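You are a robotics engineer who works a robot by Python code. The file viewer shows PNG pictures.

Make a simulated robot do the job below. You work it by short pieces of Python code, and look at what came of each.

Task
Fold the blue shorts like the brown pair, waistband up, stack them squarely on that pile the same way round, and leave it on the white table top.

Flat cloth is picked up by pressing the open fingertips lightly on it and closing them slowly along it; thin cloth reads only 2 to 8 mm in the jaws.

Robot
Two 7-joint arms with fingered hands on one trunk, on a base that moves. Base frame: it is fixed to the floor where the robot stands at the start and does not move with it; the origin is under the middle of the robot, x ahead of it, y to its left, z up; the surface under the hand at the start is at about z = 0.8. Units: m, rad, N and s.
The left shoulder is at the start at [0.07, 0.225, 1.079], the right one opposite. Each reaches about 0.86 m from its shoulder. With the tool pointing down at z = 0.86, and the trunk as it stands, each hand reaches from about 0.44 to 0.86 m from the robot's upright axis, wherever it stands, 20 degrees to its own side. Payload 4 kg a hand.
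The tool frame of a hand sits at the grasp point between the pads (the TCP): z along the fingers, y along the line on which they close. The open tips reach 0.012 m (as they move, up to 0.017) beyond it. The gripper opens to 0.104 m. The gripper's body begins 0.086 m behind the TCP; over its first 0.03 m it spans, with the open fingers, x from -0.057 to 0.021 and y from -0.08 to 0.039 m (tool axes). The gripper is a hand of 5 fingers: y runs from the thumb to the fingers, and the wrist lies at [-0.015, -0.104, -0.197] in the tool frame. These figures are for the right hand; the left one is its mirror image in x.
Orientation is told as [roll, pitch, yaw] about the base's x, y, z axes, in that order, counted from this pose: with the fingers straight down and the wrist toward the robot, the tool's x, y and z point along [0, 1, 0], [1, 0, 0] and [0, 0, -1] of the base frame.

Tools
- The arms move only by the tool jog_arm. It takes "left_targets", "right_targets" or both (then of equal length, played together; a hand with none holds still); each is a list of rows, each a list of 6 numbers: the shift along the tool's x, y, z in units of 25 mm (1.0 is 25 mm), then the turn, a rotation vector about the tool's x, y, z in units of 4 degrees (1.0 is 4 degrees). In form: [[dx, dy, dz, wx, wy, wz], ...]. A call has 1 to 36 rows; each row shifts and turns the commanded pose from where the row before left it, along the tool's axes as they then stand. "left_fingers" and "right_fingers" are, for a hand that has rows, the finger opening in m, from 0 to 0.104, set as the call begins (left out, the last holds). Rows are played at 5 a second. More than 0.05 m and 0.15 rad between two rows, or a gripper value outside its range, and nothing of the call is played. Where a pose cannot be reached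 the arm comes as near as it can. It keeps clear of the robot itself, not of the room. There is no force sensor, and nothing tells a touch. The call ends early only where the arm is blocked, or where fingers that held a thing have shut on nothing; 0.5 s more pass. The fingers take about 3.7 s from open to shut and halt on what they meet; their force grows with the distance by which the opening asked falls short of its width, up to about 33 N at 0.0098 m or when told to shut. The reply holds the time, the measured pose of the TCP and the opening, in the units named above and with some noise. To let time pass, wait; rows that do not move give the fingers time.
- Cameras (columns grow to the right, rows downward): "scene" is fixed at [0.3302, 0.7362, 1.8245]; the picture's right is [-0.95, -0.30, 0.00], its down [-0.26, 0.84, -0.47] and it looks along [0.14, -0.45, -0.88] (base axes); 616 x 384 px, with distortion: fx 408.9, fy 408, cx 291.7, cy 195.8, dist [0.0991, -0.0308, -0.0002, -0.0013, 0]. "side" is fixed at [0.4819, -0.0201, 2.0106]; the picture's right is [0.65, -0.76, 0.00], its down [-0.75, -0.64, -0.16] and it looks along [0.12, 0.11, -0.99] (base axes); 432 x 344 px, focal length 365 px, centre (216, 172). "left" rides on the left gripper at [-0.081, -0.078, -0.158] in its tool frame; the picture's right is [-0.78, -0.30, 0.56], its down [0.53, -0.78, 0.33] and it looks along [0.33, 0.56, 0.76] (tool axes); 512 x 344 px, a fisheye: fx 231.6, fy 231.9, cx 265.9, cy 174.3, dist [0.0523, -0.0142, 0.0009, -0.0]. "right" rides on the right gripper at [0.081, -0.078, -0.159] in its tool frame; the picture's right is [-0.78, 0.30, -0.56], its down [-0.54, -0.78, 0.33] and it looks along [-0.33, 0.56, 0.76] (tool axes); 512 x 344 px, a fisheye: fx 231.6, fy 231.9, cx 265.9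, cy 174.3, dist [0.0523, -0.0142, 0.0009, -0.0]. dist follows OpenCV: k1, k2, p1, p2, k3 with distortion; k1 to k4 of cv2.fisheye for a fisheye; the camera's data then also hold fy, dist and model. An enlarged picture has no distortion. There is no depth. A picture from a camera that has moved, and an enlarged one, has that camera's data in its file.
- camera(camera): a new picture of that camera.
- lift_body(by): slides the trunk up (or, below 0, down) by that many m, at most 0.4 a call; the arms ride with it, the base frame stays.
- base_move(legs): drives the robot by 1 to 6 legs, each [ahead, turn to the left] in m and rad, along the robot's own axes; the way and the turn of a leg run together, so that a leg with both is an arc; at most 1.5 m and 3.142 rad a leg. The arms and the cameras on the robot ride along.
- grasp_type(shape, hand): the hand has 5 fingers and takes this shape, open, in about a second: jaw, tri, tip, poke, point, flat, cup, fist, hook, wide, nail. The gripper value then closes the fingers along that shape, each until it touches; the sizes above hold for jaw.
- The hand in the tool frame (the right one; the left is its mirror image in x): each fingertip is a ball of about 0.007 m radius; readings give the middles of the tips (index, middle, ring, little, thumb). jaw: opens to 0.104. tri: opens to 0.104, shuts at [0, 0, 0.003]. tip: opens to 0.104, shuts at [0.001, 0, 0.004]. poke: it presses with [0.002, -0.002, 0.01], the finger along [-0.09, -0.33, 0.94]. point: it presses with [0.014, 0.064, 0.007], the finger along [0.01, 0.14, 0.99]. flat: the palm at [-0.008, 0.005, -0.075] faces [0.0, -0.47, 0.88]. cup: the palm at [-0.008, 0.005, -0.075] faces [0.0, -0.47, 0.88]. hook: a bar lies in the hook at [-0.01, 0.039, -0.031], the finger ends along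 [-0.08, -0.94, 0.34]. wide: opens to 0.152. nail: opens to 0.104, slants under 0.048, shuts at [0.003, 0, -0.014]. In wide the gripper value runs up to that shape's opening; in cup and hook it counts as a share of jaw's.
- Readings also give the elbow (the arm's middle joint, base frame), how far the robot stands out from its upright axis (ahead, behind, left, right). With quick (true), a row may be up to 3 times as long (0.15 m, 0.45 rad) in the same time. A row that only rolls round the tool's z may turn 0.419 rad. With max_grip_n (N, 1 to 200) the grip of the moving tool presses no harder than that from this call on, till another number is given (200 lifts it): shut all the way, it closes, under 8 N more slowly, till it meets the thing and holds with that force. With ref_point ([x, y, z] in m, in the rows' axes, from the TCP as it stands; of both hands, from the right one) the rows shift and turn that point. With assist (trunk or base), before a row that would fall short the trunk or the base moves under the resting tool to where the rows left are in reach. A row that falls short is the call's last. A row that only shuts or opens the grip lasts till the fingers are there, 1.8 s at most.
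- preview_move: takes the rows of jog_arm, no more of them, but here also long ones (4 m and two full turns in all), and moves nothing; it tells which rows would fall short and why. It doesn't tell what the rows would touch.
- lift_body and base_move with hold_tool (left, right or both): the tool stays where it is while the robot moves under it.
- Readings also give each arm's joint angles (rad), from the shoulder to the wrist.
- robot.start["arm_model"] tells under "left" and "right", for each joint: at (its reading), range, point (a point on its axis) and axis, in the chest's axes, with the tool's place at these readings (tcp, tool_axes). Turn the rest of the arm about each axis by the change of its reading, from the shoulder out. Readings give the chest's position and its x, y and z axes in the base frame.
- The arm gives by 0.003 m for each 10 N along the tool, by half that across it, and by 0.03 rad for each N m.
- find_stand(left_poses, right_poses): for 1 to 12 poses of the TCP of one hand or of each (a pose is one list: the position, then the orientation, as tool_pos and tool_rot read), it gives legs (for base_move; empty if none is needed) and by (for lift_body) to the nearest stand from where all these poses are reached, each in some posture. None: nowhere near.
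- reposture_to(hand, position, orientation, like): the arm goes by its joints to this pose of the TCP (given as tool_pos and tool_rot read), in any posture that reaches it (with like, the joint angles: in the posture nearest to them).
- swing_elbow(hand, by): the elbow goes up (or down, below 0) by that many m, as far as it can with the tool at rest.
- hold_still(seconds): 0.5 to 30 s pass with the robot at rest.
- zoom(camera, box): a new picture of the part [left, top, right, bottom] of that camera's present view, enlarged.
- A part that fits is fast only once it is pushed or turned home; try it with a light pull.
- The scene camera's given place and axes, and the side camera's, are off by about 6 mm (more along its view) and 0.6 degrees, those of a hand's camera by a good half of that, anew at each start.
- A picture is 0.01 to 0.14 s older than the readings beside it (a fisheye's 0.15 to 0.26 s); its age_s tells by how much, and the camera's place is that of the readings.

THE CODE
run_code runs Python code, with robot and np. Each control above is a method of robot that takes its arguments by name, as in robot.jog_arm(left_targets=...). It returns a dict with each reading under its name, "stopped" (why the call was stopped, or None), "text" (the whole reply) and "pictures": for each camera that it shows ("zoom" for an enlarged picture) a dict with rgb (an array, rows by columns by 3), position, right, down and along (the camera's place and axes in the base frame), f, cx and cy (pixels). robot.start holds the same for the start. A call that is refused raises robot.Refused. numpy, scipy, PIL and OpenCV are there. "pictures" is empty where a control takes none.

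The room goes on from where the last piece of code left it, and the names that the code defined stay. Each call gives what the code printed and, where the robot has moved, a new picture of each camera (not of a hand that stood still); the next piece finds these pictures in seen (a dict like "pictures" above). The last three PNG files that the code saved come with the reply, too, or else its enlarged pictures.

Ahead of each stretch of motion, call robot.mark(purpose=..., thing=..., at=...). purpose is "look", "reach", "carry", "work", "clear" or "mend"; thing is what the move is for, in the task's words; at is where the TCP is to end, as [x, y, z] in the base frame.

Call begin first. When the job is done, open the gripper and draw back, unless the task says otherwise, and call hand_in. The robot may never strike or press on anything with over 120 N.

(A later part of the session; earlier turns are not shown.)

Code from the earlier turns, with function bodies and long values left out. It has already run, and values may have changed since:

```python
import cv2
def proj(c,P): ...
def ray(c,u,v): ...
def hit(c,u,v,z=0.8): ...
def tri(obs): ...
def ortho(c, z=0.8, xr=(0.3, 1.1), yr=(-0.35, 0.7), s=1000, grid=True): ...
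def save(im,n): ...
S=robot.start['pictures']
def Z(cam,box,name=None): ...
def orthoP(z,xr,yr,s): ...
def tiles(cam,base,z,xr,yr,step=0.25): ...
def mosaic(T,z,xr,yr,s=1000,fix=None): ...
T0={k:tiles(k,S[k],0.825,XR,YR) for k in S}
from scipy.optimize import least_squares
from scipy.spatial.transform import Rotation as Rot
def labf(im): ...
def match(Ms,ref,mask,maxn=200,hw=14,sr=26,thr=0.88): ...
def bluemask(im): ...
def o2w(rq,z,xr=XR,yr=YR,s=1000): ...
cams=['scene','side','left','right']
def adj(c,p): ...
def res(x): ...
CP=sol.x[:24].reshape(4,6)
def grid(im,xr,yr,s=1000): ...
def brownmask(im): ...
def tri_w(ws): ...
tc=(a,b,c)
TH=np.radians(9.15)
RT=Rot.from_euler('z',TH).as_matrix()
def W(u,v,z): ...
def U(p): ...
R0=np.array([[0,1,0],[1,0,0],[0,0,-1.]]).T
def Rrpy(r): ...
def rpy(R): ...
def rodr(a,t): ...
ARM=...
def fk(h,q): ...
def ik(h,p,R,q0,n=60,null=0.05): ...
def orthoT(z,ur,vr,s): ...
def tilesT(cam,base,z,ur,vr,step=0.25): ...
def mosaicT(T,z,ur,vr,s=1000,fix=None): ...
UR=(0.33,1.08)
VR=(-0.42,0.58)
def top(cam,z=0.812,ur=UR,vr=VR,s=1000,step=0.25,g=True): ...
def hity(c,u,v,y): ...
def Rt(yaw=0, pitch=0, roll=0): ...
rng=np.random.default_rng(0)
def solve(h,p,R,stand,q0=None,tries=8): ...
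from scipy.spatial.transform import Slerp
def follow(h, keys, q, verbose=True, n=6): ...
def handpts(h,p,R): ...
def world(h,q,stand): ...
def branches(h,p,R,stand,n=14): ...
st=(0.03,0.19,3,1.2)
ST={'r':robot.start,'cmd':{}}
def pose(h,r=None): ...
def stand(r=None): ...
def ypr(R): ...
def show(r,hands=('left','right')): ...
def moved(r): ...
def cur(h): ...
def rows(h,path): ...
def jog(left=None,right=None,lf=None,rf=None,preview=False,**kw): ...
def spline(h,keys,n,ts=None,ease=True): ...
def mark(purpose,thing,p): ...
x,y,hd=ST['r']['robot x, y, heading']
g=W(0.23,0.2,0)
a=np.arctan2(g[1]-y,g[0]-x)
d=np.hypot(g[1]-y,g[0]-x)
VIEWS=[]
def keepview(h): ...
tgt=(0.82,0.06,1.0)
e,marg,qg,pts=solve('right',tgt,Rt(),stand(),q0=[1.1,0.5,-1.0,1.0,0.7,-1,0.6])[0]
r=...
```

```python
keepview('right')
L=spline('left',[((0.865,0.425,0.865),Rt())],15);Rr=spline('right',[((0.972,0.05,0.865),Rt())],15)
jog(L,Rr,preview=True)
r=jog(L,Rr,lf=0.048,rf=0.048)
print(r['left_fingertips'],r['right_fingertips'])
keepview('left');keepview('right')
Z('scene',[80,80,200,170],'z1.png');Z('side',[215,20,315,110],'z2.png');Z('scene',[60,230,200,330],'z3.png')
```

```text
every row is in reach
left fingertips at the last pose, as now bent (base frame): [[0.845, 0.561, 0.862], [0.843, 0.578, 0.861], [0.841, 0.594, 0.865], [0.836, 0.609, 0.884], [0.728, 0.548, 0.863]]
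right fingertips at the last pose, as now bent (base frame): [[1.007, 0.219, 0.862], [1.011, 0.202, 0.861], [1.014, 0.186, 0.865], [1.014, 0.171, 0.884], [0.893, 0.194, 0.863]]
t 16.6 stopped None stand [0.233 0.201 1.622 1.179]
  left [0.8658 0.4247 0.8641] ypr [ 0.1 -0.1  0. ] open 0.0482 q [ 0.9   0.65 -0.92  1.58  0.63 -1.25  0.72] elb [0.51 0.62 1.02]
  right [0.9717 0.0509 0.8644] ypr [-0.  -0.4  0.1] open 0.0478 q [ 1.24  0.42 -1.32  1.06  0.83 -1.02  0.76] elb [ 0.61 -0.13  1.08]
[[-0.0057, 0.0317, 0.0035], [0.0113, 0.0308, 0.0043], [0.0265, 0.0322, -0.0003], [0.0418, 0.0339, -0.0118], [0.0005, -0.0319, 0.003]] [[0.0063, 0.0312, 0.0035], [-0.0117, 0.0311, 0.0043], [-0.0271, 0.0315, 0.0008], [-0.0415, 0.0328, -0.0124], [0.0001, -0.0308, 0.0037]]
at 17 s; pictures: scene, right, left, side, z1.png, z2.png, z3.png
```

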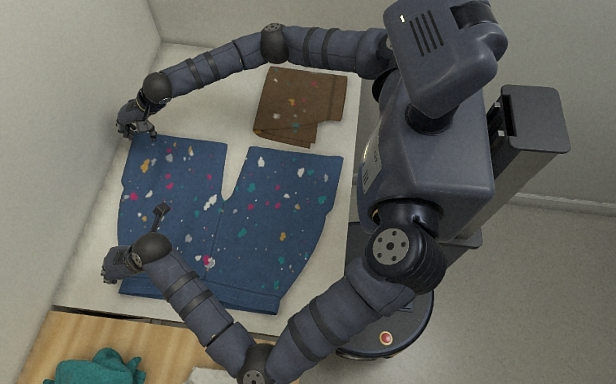

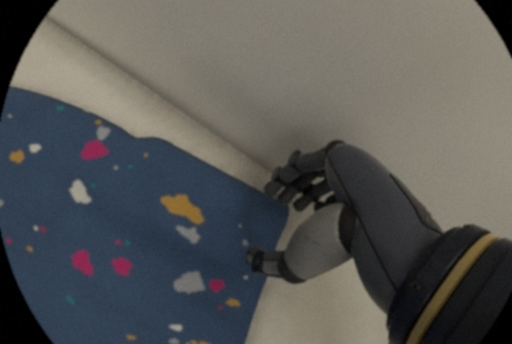

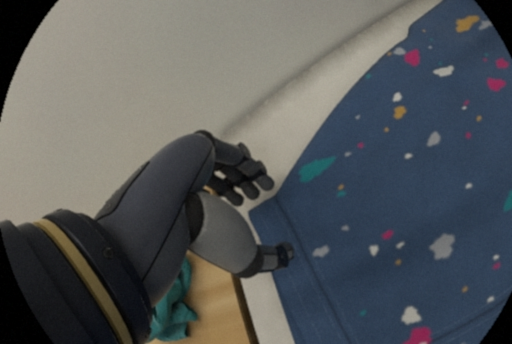

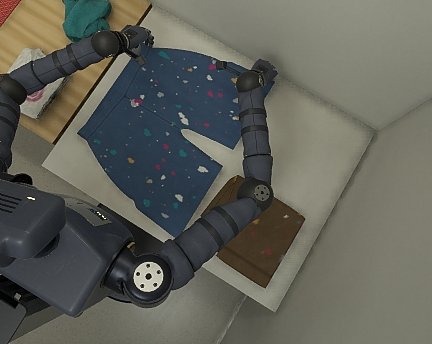

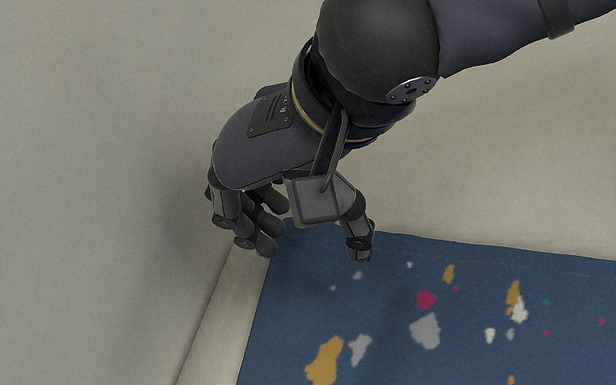

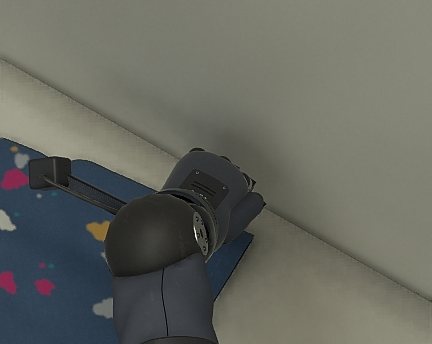

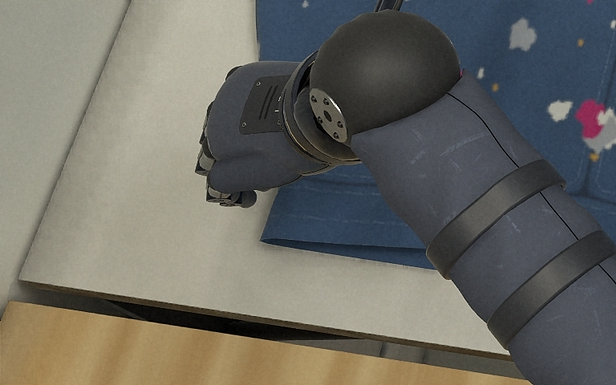

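```python
def adjc(c,p):
    # correction given in the camera's own axes
    B=np.array([c['right'],c['down'],c['along']]).T
    return adj(c,np.r_[B@p[:3],B@p[3:]])
def toc(c,p):
    B=np.array([c['right'],c['down'],c['along']]);return np.r_[B@p[:3],B@p[3:]]
CC={k:toc(S[k],CP[j]) for j,k in enumerate(cams)}
xr,yr=(0.3,1.05),(-0.35,0.65)
allv=[(k,S[k],T0[k]) for k in cams]+VIEWS
Ms={i:mosaic(T,0.812,xr,yr,fix=lambda c,k=k:adjc(c,CC[k])) for i,(k,c,T) in enumerate(allv)}
mk=cv2.erode(bluemask(Ms[0]),np.ones((31,31),np.uint8)).astype(np.float32)
mt=[o for o in match(Ms,0,mk,maxn=130,sr=12,thr=0.9) if len(o)>=4]
print(len(mt),{k:sum(k in o for o in mt) for k in Ms})
obs=[]
for i,o in enumerate(mt):
    for j,rq in o.items():
        k,c,_=allv[j];c=adjc(c,CC[k]);d=np.array([c['right'],c['down'],c['along']])@(o2w(rq,0.812,xr,yr)-c['position']);obs.append((i,j,d/np.linalg.norm(d)))
oi=np.array([o[0] for o in obs]);oc=np.array([o[1] for o in obs]);od=np.array([o[2] for o in obs]);nv=len(allv)
sig=np.array([[.004,.004,.007]+[.006]*3]*2+[[.002]*3+[.0035]*3]*2);sv=np.array([.0008]*3+[.002]*3)
def res(x):
    cp=x[:24].reshape(4,6);pv=x[24:24+6*nv].reshape(nv,6);P=x[24+6*nv:].reshape(-1,3); r=np.zeros((len(obs),3))
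    for j,(k,c,_) in enumerate(allv):
        c=adjc(c,cp[cams.index(k)]+(pv[j] if j>1 else 0));B=np.array([c['right'],c['down'],c['along']]);m=oc==j
        d=(P[oi[m]]-c['position'])@B.T;n=np.linalg.norm(d,axis=1,keepdims=True);r[m]=(d/n-od[m])*n/0.0004
    return np.r_[r.ravel(),(cp/sig).ravel(),(pv/sv).ravel()]
x0=np.r_[np.array([CC[k] for k in cams]).ravel(),np.zeros(6*nv),np.array([o2w(o[0],0.812,xr,yr) for o in mt]).ravel()]
sol=least_squares(res,x0,loss='soft_l1',x_scale=0.003,max_nfev=30)
CC2=dict(zip(cams,sol.x[:24].reshape(4,6)));P1=sol.x[24+6*nv:].reshape(-1,3)
print(CC,CC2,sol.x[24:24+6*nv].reshape(nv,6),sep='\n')
print('shift',U((P1-x0[24+6*nv:].reshape(-1,3)).mean(0)),np.percentile(P1[:,2],[5,50,95]))
A=np.c_[P1[:,:2]-[.65,.3],np.ones(len(P1))];print(np.linalg.lstsq(A,P1[:,2],rcond=None)[0])
C=np.linalg.inv(sol.jac.T@sol.jac);print('sd z',np.sqrt(np.diag(C))[24+6*nv+2::3].mean())
zk=Z('scene',[108,95,168,150],'z1.png');zk2=Z('right',[235,130,355,290],'z2.png');zk3=Z('side',[245,48,290,93],'z3.png')
```

```text
128 {0: 128, 1: 124, 2: 122, 3: 102, 4: 92, 5: 121, 6: 89, 7: 51, 8: 29}
{'scene': array([-0.0069, -0.0023,  0.0011, -0.0072,  0.0006, -0.0019]), 'side': array([0.0001, 0.0011, 0.0062, 0.0056, 0.0024, 0.0024]), 'left': array([ 0.0026, -0.0014, -0.0014,  0.0019, -0.0034, -0.0036]), 'right': array([-0.0036, -0.0023, -0.002 , -0.0035,  0.0022, -0.0004])}
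{'scene': array([-0.0078, -0.0009, -0.006 , -0.0064,  0.0009, -0.0011]), 'side': array([ 0.0029,  0.0018, -0.0025,  0.005 ,  0.0043,  0.0032]), 'left': array([ 0.0028,  0.0004, -0.0002,  0.0018, -0.0007, -0.0026]), 'right': array([-0.0008, -0.0021, -0.0003, -0.0043,  0.003 , -0.0009])}
[[ 0.     -0.     -0.     -0.     -0.      0.    ]
 [-0.     -0.     -0.     -0.      0.      0.    ]
 [ 0.001  -0.     -0.0001  0.0011 -0.0013 -0.001 ]
 [-0.      0.0003  0.0006 -0.0005  0.0012  0.0003]
 [ 0.0001 -0.0004  0.0001 -0.0001  0.0001  0.0005]
 [ 0.     -0.0004  0.0004 -0.0023  0.0017  0.0002]
 [-0.0008 -0.0011 -0.0013  0.0165 -0.0037 -0.0023]
 [-0.0005  0.0005  0.     -0.0003  0.0008 -0.0003]
 [ 0.0005  0.0006 -0.0002 -0.0009  0.0002  0.0008]]
shift [ 0.0036 -0.0022 -0.0067] [0.8037 0.8053 0.8074]
[ 0.0011 -0.0019  0.8053]
sd z 0.0018653599734666042
at 17 s; pictures: z1.png, z2.png, z3.png
```

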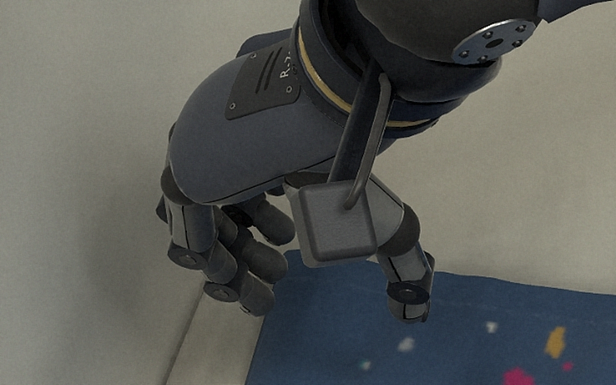

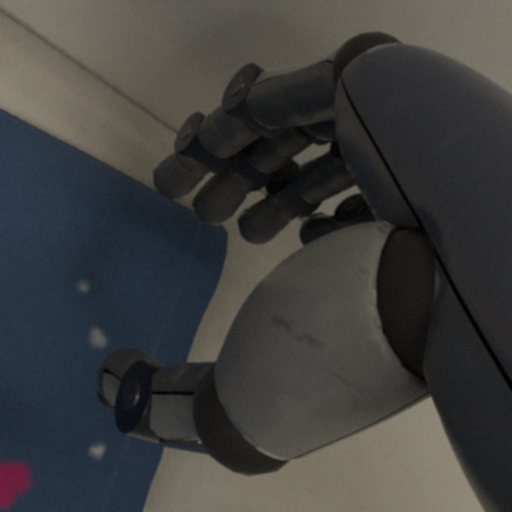

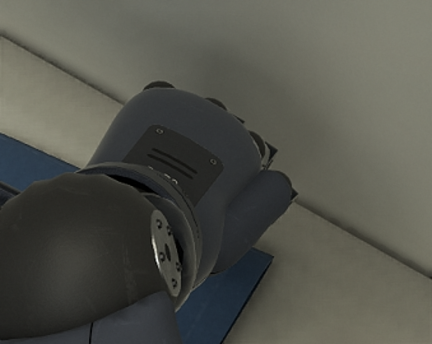

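```python
svv=np.tile(sv,(nv,1));svv[6]=[.02]*3+[.05]*3
sv_old=sv;sv=svv
sol=least_squares(res,sol.x,loss='soft_l1',x_scale=0.003,max_nfev=40);sv=sv_old
CC3=dict(zip(cams,sol.x[:24].reshape(4,6)));P1=sol.x[24+6*nv:].reshape(-1,3)
print(CC3,sol.x[24:24+6*nv].reshape(nv,6),sep='\n')
print('shift',U((P1-x0[24+6*nv:].reshape(-1,3)).mean(0)),np.percentile(P1[:,2],[5,50,95]))
def tips(h,r=None):
    r=r or ST['r'];return np.array(r[h+'_tool_pos'])+np.array(r[h+'_fingertips'])@Rrpy(r[h+'_tool_rot']).T
def drawtips(c,h,k,cc,col,im):
    c=adjc(c,cc[k])
    for p in tips(h):
        uv=proj(c,p);rad=0.007*c['f']/((p-c['position'])@c['along'])
        cv2.circle(im,(int(uv[0]*16),int(uv[1]*16)),int(rad*16),col,1,cv2.LINE_AA,4)
zl=Z('left',[200,140,320,280])
for n,(c,h,k) in enumerate([(zk,'right','scene'),(zk2,'right','right'),(zl,'left','left')]):
    im=np.clip(c['rgb'].astype(float)*1.7,0,255).astype(np.uint8)
    drawtips(c,h,k,CC,(255,0,0),im);drawtips(c,h,k,CC3,(0,255,0),im);save(cv2.resize(im,None,fx=2,fy=2,interpolation=cv2.INTER_CUBIC),'z%d.png'%(n+1))
```

```text
{'scene': array([-0.0077, -0.0009, -0.0061, -0.0066,  0.0009, -0.0012]), 'side': array([ 0.0027,  0.0018, -0.0025,  0.005 ,  0.0041,  0.0031]), 'left': array([ 0.0026,  0.0006, -0.0004,  0.0016, -0.0008, -0.0025]), 'right': array([-0.0008, -0.0018, -0.0002, -0.0052,  0.0034, -0.0004])}
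[[ 0.      0.      0.     -0.     -0.      0.    ]
 [ 0.     -0.     -0.     -0.     -0.      0.    ]
 [ 0.001  -0.     -0.0001  0.0011 -0.0013 -0.001 ]
 [-0.0003 -0.      0.0003  0.0004  0.0005 -0.0002]
 [ 0.0001 -0.0004  0.     -0.0001  0.0001  0.0005]
 [-0.0001 -0.0006  0.0001 -0.0013  0.0009 -0.0003]
 [-0.0011 -0.0015 -0.0017  0.0174 -0.0041 -0.0031]
 [-0.0005  0.0006  0.     -0.0003  0.0008 -0.0003]
 [ 0.0002  0.0003 -0.0006 -0.0003 -0.0005  0.0004]]
shift [ 0.0033 -0.0018 -0.0065] [0.8039 0.8055 0.8075]
at 17 s; pictures: z1.png, z2.png, z3.png
```

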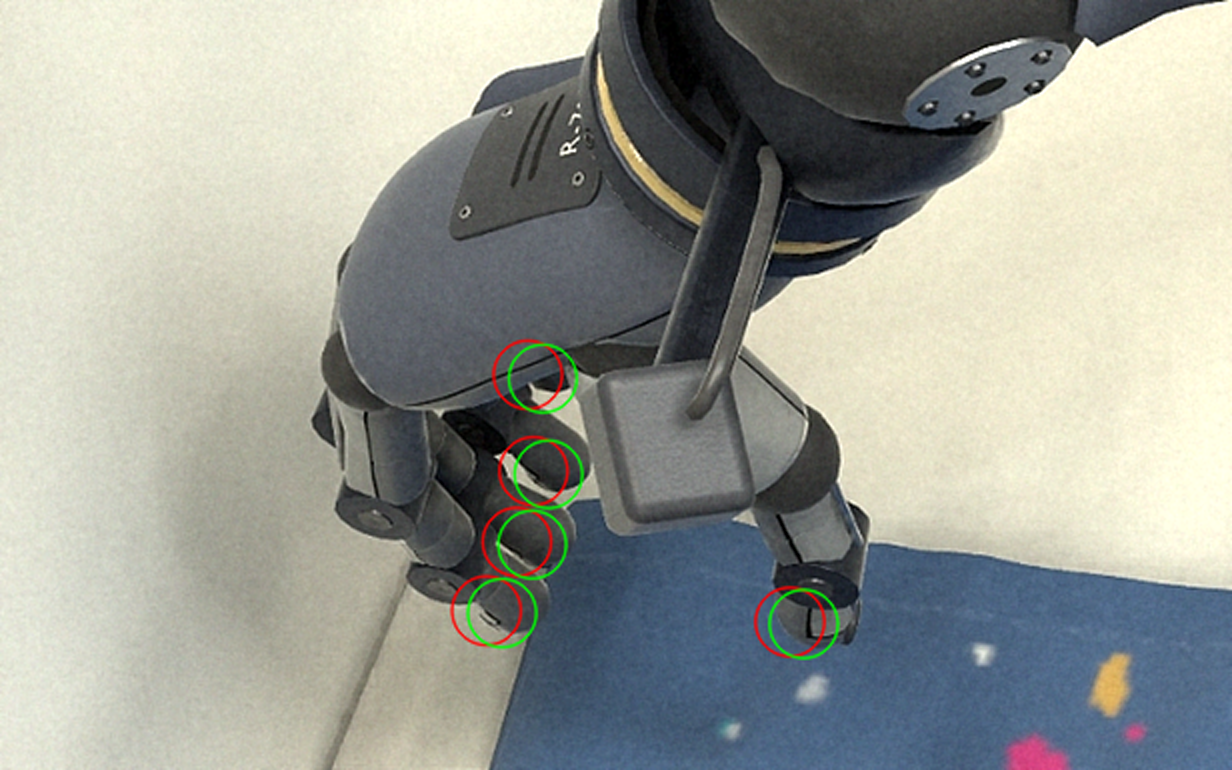

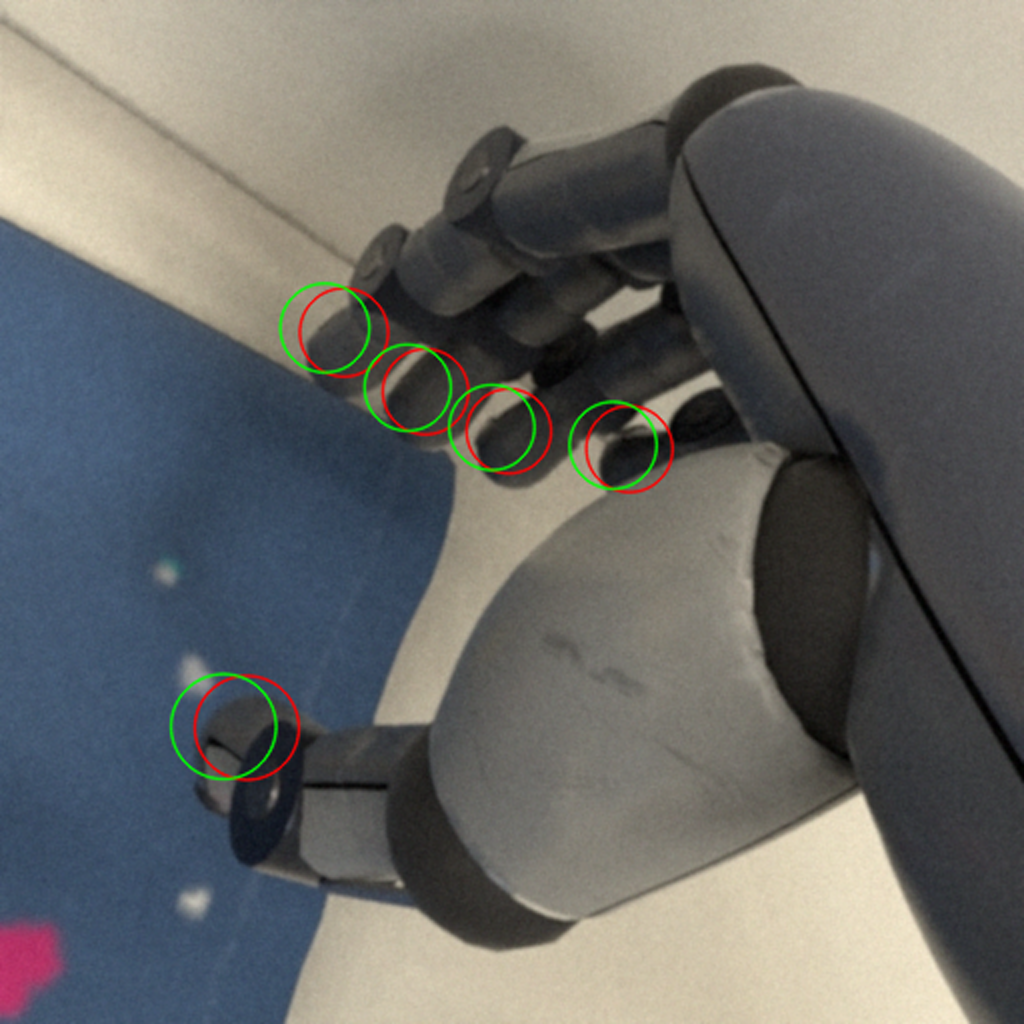

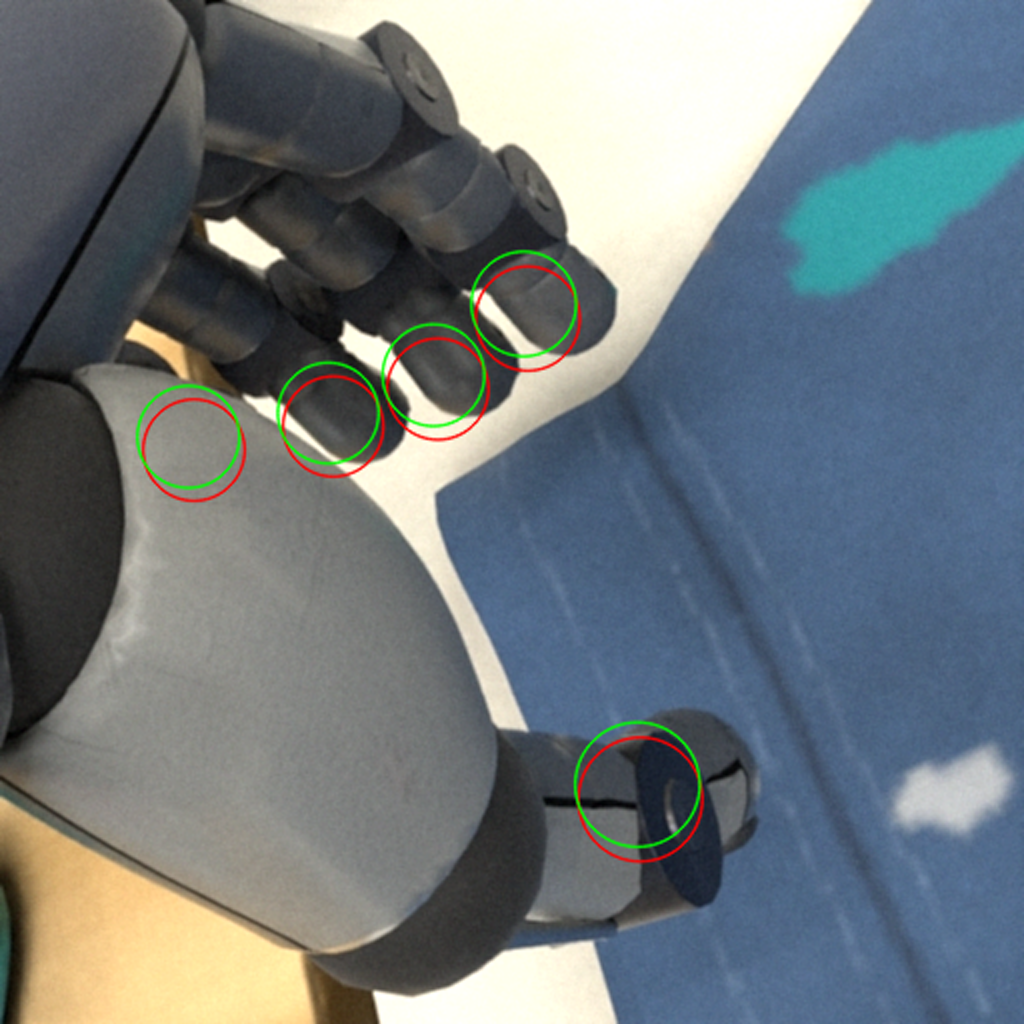

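```python
tp={h:tips(h) for h in('left','right')}
FO=[('right',zk2,tp['right'][i],(u/2,v/2)) for i,u,v in[(0,345,357),(1,427,408),(2,513,450),(4,250,748)]]+\
   [('left',zl,tp['left'][i],(u/2,v/2)) for i,u,v in[(0,570,308),(1,470,370),(2,362,418),(4,697,772)]]+\
   [('scene',zk,tp['right'][i],(u/2,v/2)) for i,u,v in[(0,517,600),(1,543,535),(2,560,460),(4,812,612)]]
sig=np.array([[.005,.005,.009]+[.007]*3]*2+[[.0035]*3+[.005]*3]*2)
def res2(x):
    cp=x[:24].reshape(4,6);o=[]
    for k,c,p,uv in FO:
        c=adjc(c,cp[cams.index(k)]);o.append((proj(c,p)-uv)*((p-c['position'])@c['along'])/c['f']/0.0015)
    return np.r_[res(x),np.concatenate(o)]
sv=svv
sol=least_squares(res2,sol.x,loss='soft_l1',x_scale=0.003,max_nfev=40);sv=sv_old
CC3=dict(zip(cams,sol.x[:24].reshape(4,6)));P1=sol.x[24+6*nv:].reshape(-1,3)
print(CC3,sol.x[24:24+6*nv].reshape(nv,6),sep='\n');print(res2(sol.x)[-24:]*1.5)
print('shift',U((P1-x0[24+6*nv:].reshape(-1,3)).mean(0)),np.percentile(P1[:,2],[5,50,95]))
FIX={k:(lambda c,k=k:adjc(c,CC3[k])) for k in cams};SC={k:FIX[k](S[k]) for k in cams}
pc,e=tri([(FIX['scene'](tc[0]),277,197),(FIX['side'](tc[1]),820-616,177),(FIX['left'](tc[2]),1299-1048,285)]);print('table corner',U(pc),e)
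print('far corner',U(hit(FIX['side'](Z('side',[345,100,405,160])),223,172,pc[2])))
# right knuckles: index middle joint, seen by scene and hand camera
p,R=pose('right')
for nm,a,b in[('PIP',(187,259),(238,88)),('DIP',(220,293),(188,132))]:
    q,e=tri([(FIX['scene'](zk),*a),(FIX['right'](zk2),*b)]);print(nm,R.T@(U(q)-p),e)
for nm,a in [('PIP silhouette',(157,205)),('MCP',(163,182))]:
    o,d=ray(FIX['scene'](zk),*a);o,d=U(o),U(d)
    for xx in(-0.011,0.006): print(nm,xx,o+d*(p[1]+xx-o[1])/d[1]-p)
```

```text
{'scene': array([-0.0099,  0.0006, -0.0089, -0.0079,  0.0011, -0.0012]), 'side': array([ 0.0005, -0.0011, -0.0022,  0.0059,  0.0028,  0.0034]), 'left': array([-0.0022,  0.0011, -0.    ,  0.0013, -0.0019, -0.0018]), 'right': array([-0.0033, -0.0057, -0.0024, -0.0053,  0.0021,  0.0001])}
[[ 0.      0.     -0.      0.      0.      0.    ]
 [ 0.     -0.     -0.      0.     -0.      0.    ]
 [ 0.001   0.0004 -0.0001  0.0006 -0.0009 -0.0009]
 [-0.0002  0.0003  0.0002  0.0004  0.0005 -0.0002]
 [ 0.0003 -0.0009  0.0001 -0.0003  0.0003  0.0006]
 [ 0.0004 -0.0005  0.0003 -0.0012  0.0015 -0.0003]
 [-0.0007 -0.0014 -0.0018  0.0177 -0.004  -0.0028]
 [-0.0006  0.001  -0.     -0.0005  0.0009 -0.0002]
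 [ 0.0005  0.0003 -0.0009 -0.0003 -0.0004  0.0004]]
[-0.5148 -1.0179 -0.6101  0.1603 -1.0884 -0.3164 -0.7056  0.0832 -1.2254 -1.166  -0.0641  0.1009  0.2525 -1.2821 -1.6804  0.895  -0.3324 -0.2515  0.4733
 -0.9281  0.2997  0.0718  0.9274 -0.4789]
shift [ 0.0043  0.003  -0.0042] [0.8062 0.8078 0.8099]
table corner [0.3633 0.5243 0.7986] [0.0002715099500314073, 0.0006780292786807538, 0.0007031526383519158]
far corner [ 1.0628 -0.3864  0.7986]
PIP [ 0.0131  0.0458 -0.0311] [0.00046446016675024505, 0.0004644601667500995]
DIP [ 0.0093  0.0439 -0.0031] [0.0003448554984598216, 0.00034485549845991644]
PIP silhouette -0.011 [ 0.0671 -0.011   0.03  ]
PIP silhouette 0.006 [0.0515 0.006  0.0549]
MCP -0.011 [ 0.0582 -0.011   0.0465]
MCP 0.006 [0.0429 0.006  0.0709]
at 17 s; pictures: 153_zoom.png
```

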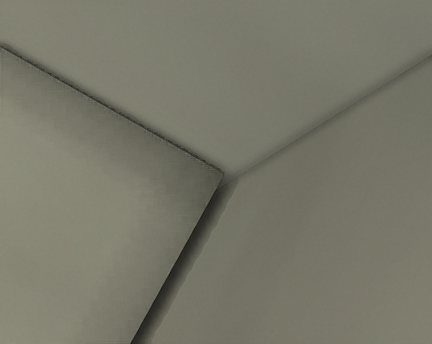

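```python
ZT=0.7987
A0=top('scene',z=0.808,g=False)
L=spline('left',[((0.884,0.428,0.835),Rt()),((0.884,0.428,0.8115),Rt())],8,ts=[0.5,1]);Rr=spline('right',[((0.989,0.052,0.835),Rt()),((0.989,0.052,0.8115),Rt())],8,ts=[0.5,1])
r=jog(L,Rr)
print(r['left_fingertips'],r['right_fingertips'])
def handzoom(name='z1.png',gain=1.4):
    a=Z('left',[190,110,360,300])['rgb'];b=Z('right',[170,110,340,300])['rgb']
    save(np.clip(np.hstack([a,b]).astype(float)*gain,0,255).astype(np.uint8),name)
def zat(cam,p,half=0.09,name=None,gain=1.3):
    c=SC[cam];P=W(*p);uv=proj(c,P);s=half*c['f']/((P-c['position'])@c['along']);h,w=S[cam]['rgb'].shape[:2]
    z=Z(cam,[max(uv[0]-s*w/h,0),max(uv[1]-s,0),min(uv[0]+s*w/h,w),min(uv[1]+s,h)])
    if name: save(np.clip(z['rgb'].astype(float)*gain,0,255).astype(np.uint8),name)
    return FIX[cam](z)
handzoom();zat('scene',(0.99,0.05,0.83),0.07,'z2.png');zat('scene',(0.884,0.43,0.83),0.07,'z3.png')
```

```text
t 18.4 stopped None stand [0.233 0.201 1.622 1.179]
  left [0.8844 0.4286 0.8134] ypr [ 0.1 -0.  -0.1] open 0.0484 q [ 0.85  0.59 -0.94  1.42  0.59 -1.11  0.68] elb [0.51 0.6  1.  ]
  right [0.9884 0.0522 0.8131] ypr [-0.  -0.3 -0.3] open 0.0478 q [ 1.2   0.32 -1.35  0.82  0.84 -0.88  0.7 ] elb [ 0.61 -0.1   1.07]
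[[-0.0057, 0.0317, 0.0035], [0.0113, 0.0308, 0.0043], [0.0265, 0.0322, -0.0003], [0.0418, 0.0339, -0.0118], [0.0005, -0.0319, 0.003]] [[0.0063, 0.0312, 0.0035], [-0.0117, 0.0311, 0.0043], [-0.0271, 0.0315, 0.0008], [-0.0415, 0.0328, -0.0124], [-0.0007, -0.0315, 0.0027]]
at 18 s; pictures: scene, right, left, side, z1.png, z2.png, z3.png
```

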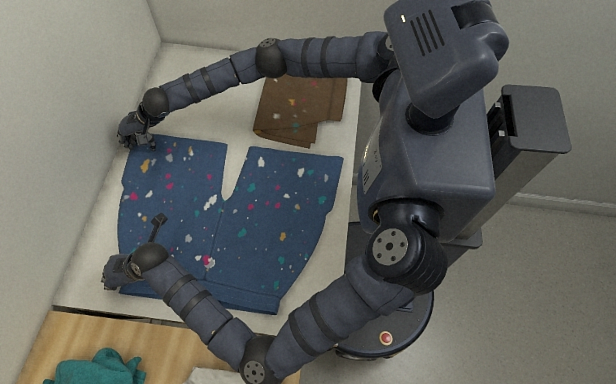

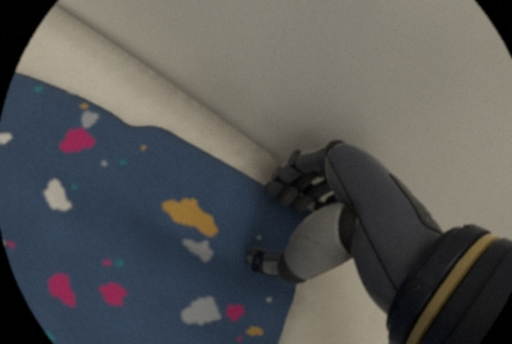

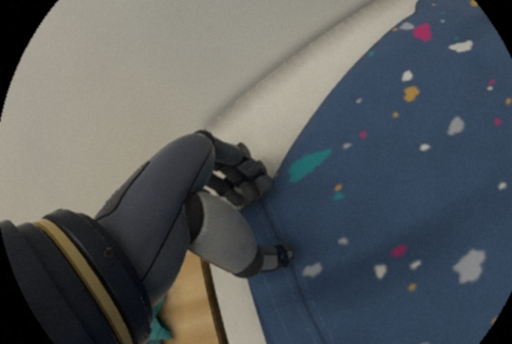

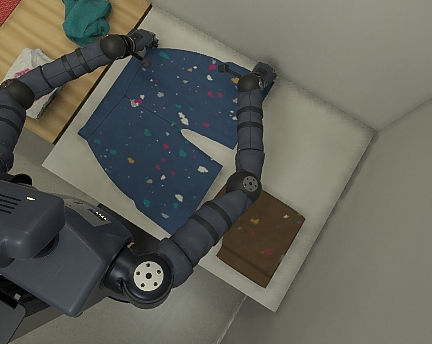

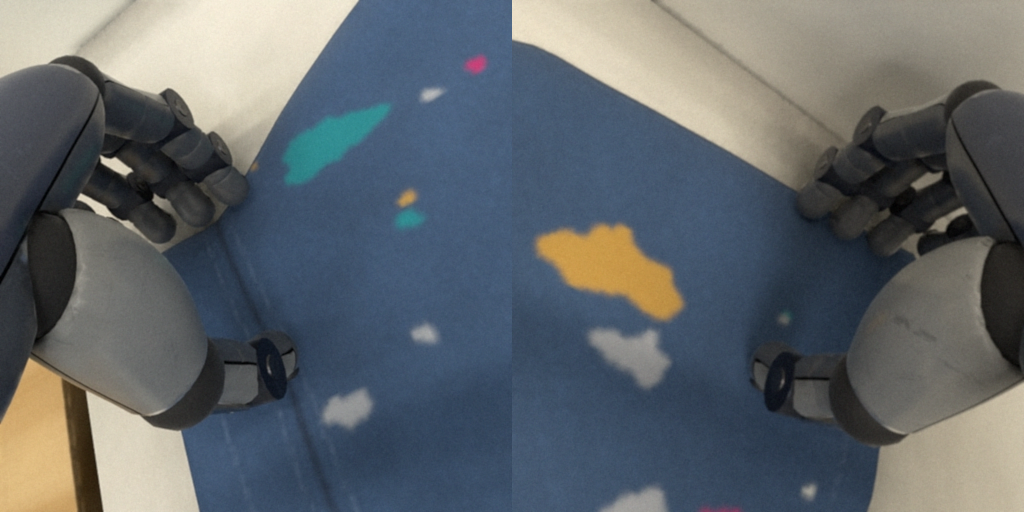

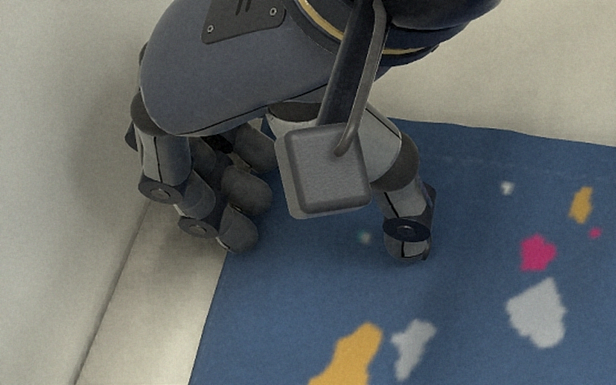

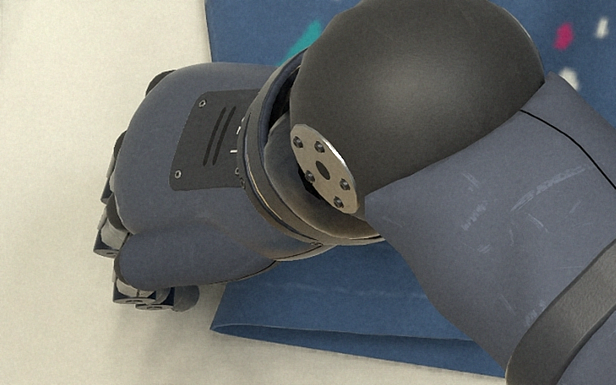

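```python
def hold(h,n): return [cur(h)]*n
r=jog(hold('left',10),hold('right',10),lf=0.0,rf=0.0)
print(r['left_fingertips'],r['right_fingertips'])
handzoom();zat('scene',(0.99,0.05,0.83),0.07,'z2.png');zat('scene',(0.884,0.43,0.83),0.07,'z3.png')
```

```text
t 22.6 stopped None stand [0.233 0.201 1.622 1.179]
  left [0.8838 0.4267 0.8146] ypr [ 0.1  0.1 -0.2] open 0.0 q [ 0.85  0.59 -0.94  1.42  0.58 -1.11  0.68] elb [0.51 0.6  1.  ]
  right [0.9876 0.0528 0.8138] ypr [ 0.1 -0.2 -0.2] open 0.0 q [ 1.2   0.32 -1.35  0.83  0.84 -0.88  0.7 ] elb [ 0.61 -0.1   1.07]
[[-0.0052, 0.0031, 0.004], [0.0104, 0.0031, 0.0038], [0.0289, -0.0002, -0.0007], [0.0416, 0.001, -0.012], [-0.0002, -0.0122, 0.0024]] [[0.0047, 0.0033, 0.0035], [-0.0094, 0.0028, 0.0027], [-0.0287, -0.0003, 0.0002], [-0.0426, 0.0017, -0.0114], [0.0009, -0.01, 0.0039]]
at 23 s; pictures: scene, right, left, side, z1.png, z2.png, z3.png
```

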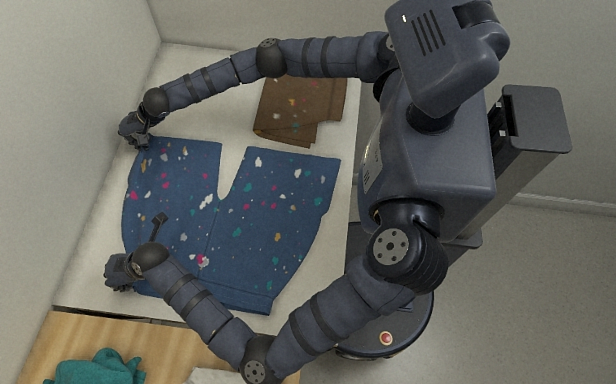

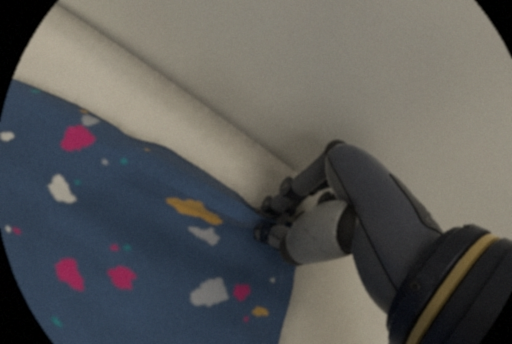

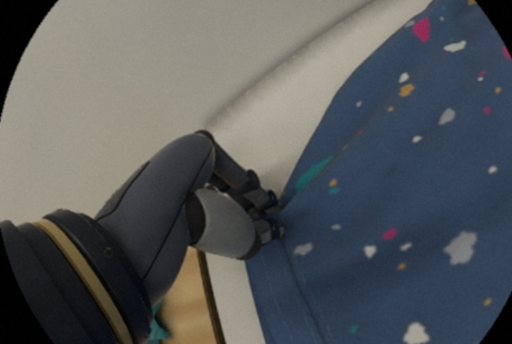

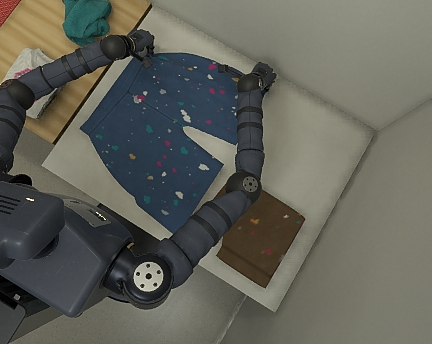

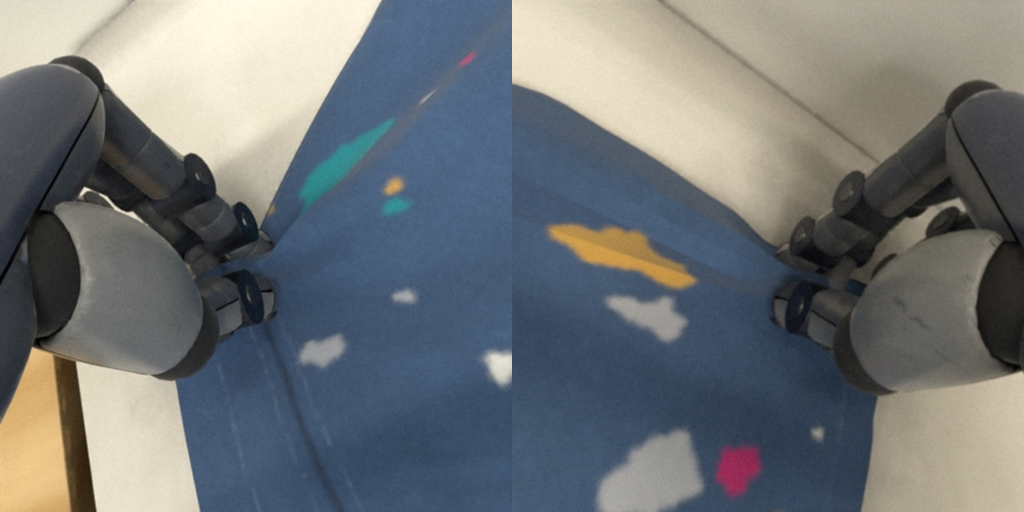

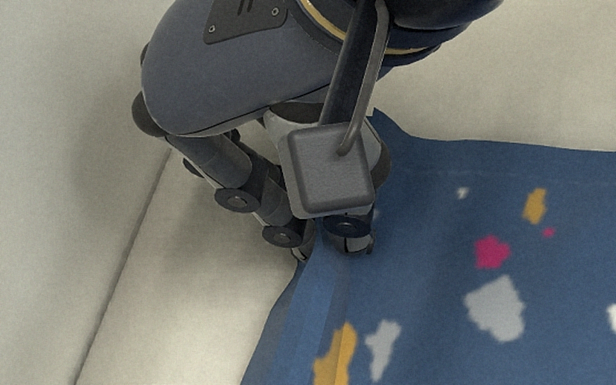

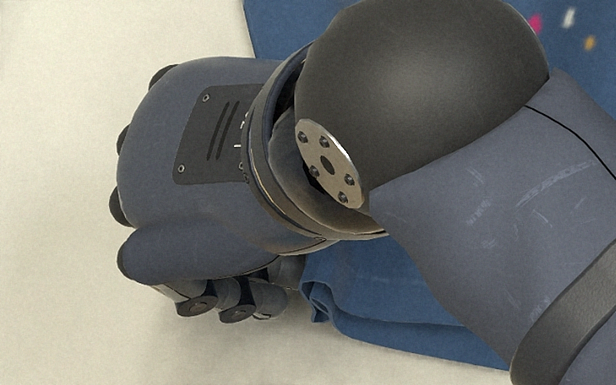

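```python
A1=top('scene',z=0.808,g=False);save(grid(A1,UR,VR),'o1.png')
mark('work','blue shorts',(0.45,0.052,0.84))
L=spline('left',[((0.878,0.428,0.845),Rt()),((0.868,0.428,0.87),Rt())],6);Rr=spline('right',[((0.982,0.052,0.855),Rt()),((0.968,0.052,0.90),Rt())],6)
r=jog(L,Rr)
handzoom();zat('scene',(0.9,0.25,0.85),0.3,'z2.png')
```

```text
t 24.5 stopped None stand [0.233 0.201 1.622 1.179]
  left [0.8678 0.4288 0.8695] ypr [ 0.2 -0.  -0.1] open 0.0 q [ 0.91  0.66 -0.93  1.58  0.64 -1.24  0.71] elb [0.51 0.62 1.02]
  right [0.9668 0.0522 0.8998] ypr [-0.  -0.3 -0.3] open 0.0 q [ 1.3   0.45 -1.34  1.13  0.86 -1.09  0.78] elb [ 0.61 -0.14  1.1 ]
at 25 s; pictures: scene, right, left, side, o1.png, z1.png, z2.png
```

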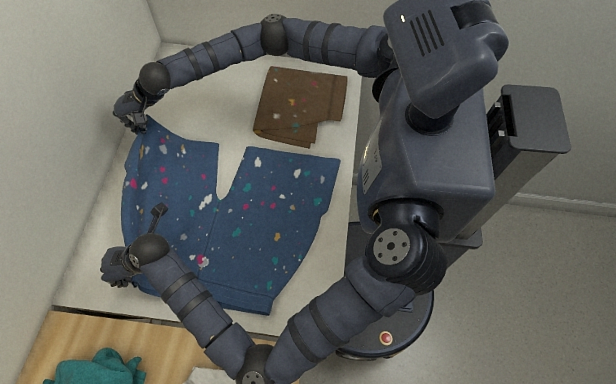

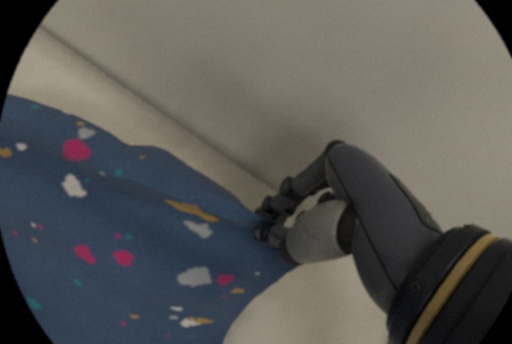

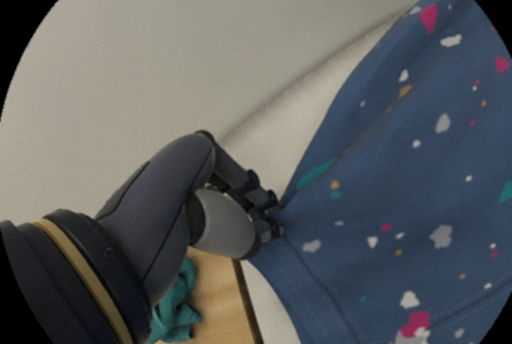

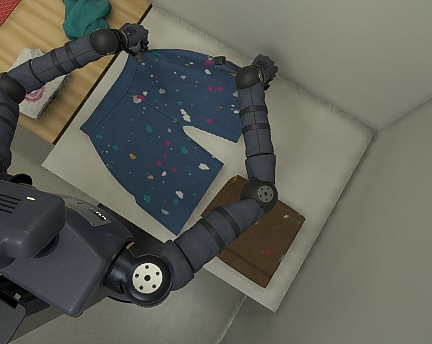

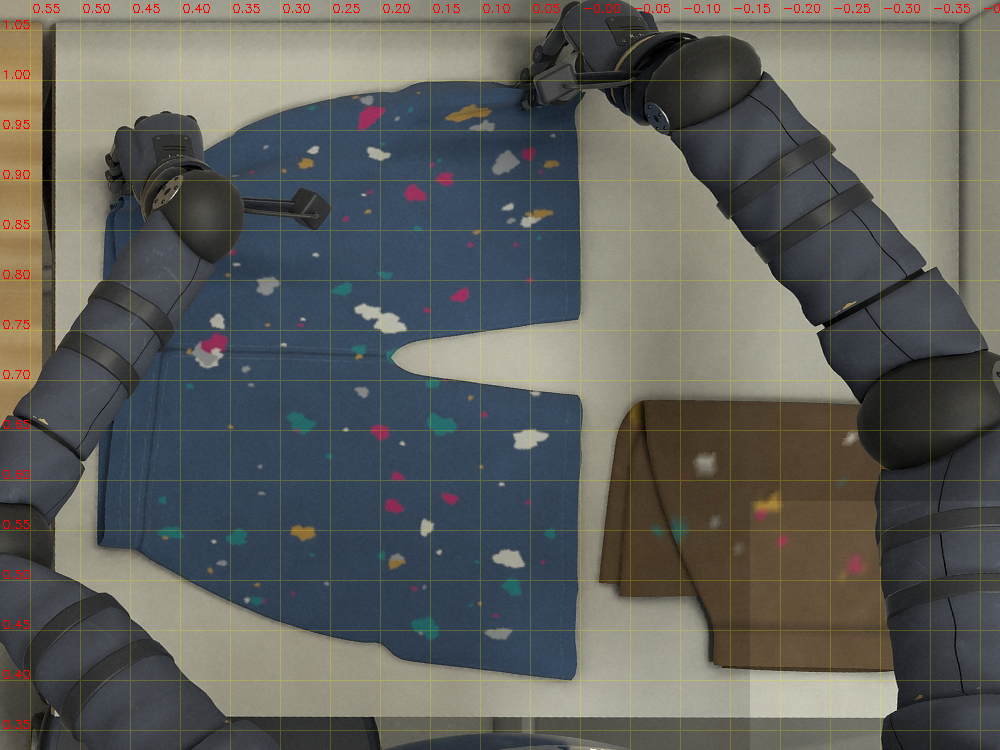

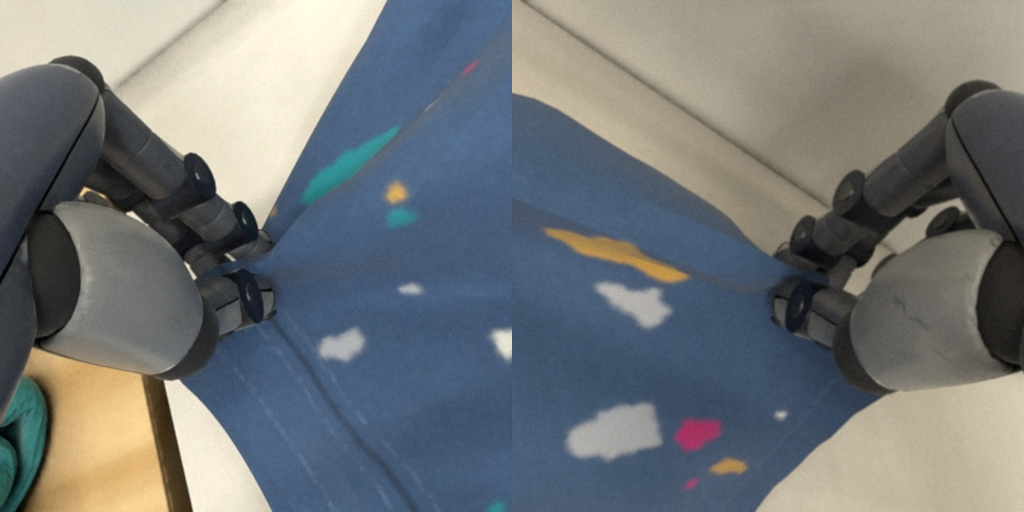

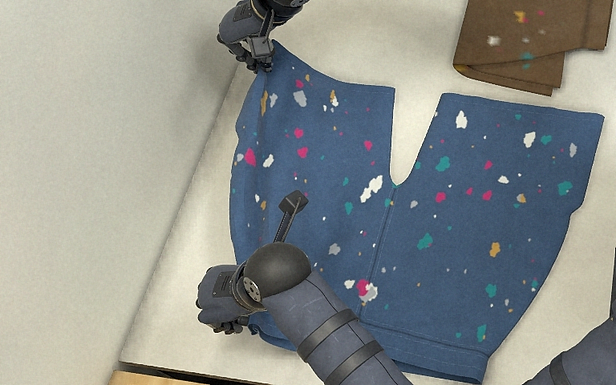

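```python
L=spline('left',[((0.848,0.43,0.895),Rt(0,7)),((0.822,0.431,0.91),Rt(0,15))],8);Rr=spline('right',[((0.91,0.053,0.975),Rt(0,7)),((0.825,0.053,1.028),Rt(0,15))],8)
jog(L,Rr,preview=True)
r=jog(L,Rr)
zat('scene',(0.8,0.25,0.88),0.3,'z1.png')
r=moved(robot.base_move(legs=[[-0.2,0]]))
handzoom('z2.png');zat('scene',(0.65,0.25,0.88),0.3,'z3.png')
```

```text
every row is in reach
left fingertips at the last pose, as now bent (base frame): [[0.748, 0.551, 0.907], [0.746, 0.568, 0.906], [0.739, 0.584, 0.91], [0.734, 0.597, 0.922], [0.733, 0.555, 0.904]]
right fingertips at the last pose, as now bent (base frame): [[0.81, 0.19, 1.026], [0.811, 0.175, 1.026], [0.81, 0.156, 1.029], [0.811, 0.142, 1.041], [0.797, 0.183, 1.023]]
t 31.3 stopped None stand [0.233 0.201 1.622 1.18 ]
  left [0.8217 0.4304 0.9103] ypr [ 0.1 14.8  0.1] open 0.0 q [ 0.75  0.83 -0.87  1.97  0.4  -1.2   0.93] elb [0.46 0.67 1.02]
  right [0.8241 0.0535 1.0287] ypr [ 0.1 15.  -0.3] open 0.0 q [ 1.35  0.81 -1.26  2.05  0.65 -1.44  1.2 ] elb [ 0.55 -0.24  1.13]
t 33.7 stopped None stand [0.034 0.195 1.622 1.18 ]
  left [0.6214 0.4257 0.9096] ypr [ 0.1 14.9 -0.1] open 0.0 q [ 0.75  0.83 -0.87  1.97  0.4  -1.19  0.93] elb [0.26 0.66 1.02]
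  right [0.6247 0.049  1.0284] ypr [ 0.2 14.9 -0.4] open 0.0 q [ 1.35  0.81 -1.26  2.05  0.65 -1.44  1.2 ] elb [ 0.35 -0.25  1.13]
at 34 s; pictures: scene, right, left, side, z1.png, z2.png, z3.png
```

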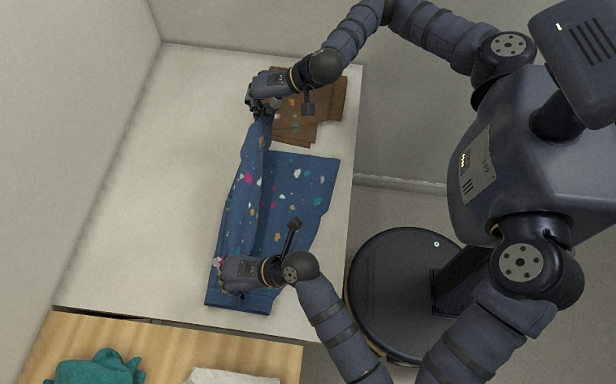

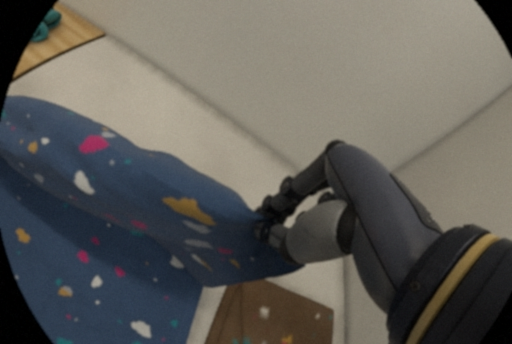

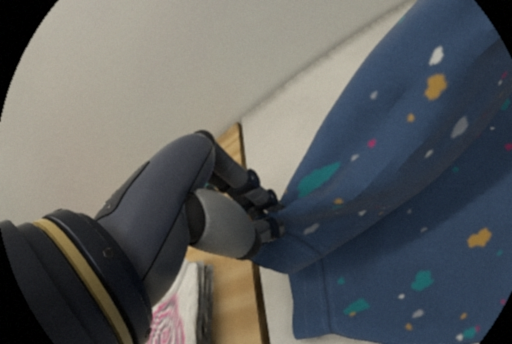

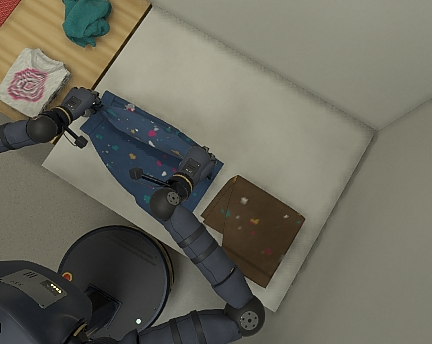

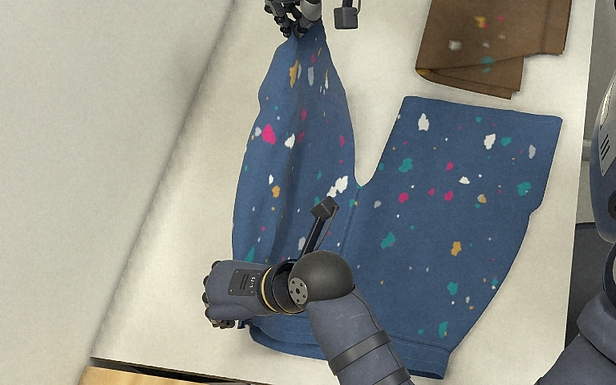

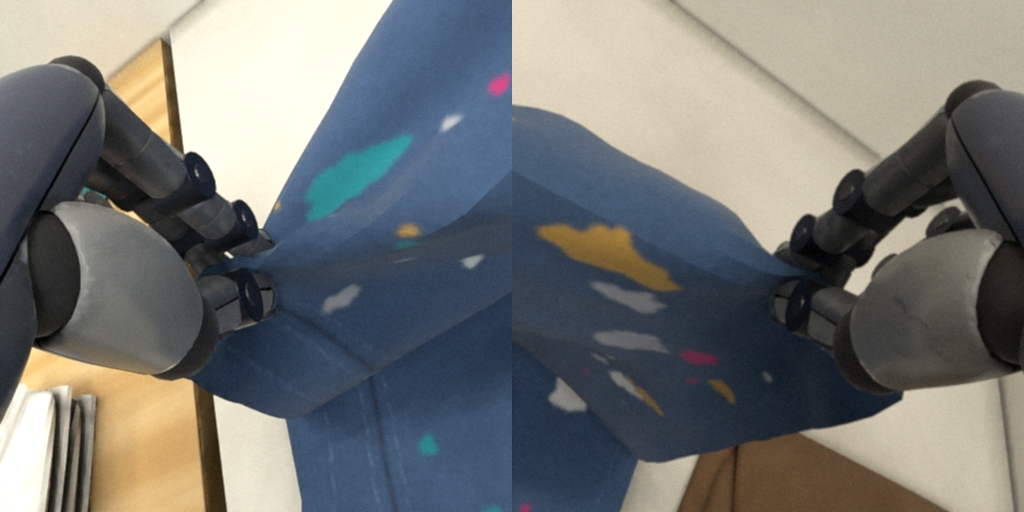

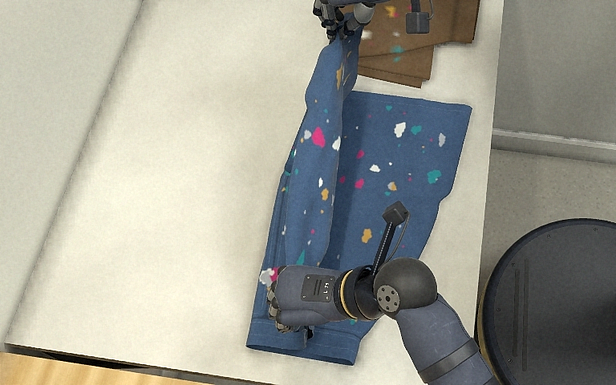

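```python
save(top('side',z=0.808),'o1.png');save(top('scene',z=0.808),'o2.png');zat('scene',(0.65,0.42,0.87),0.13,'z3.png')
```

```text
at 34 s; pictures: o1.png, o2.png, z3.png
```

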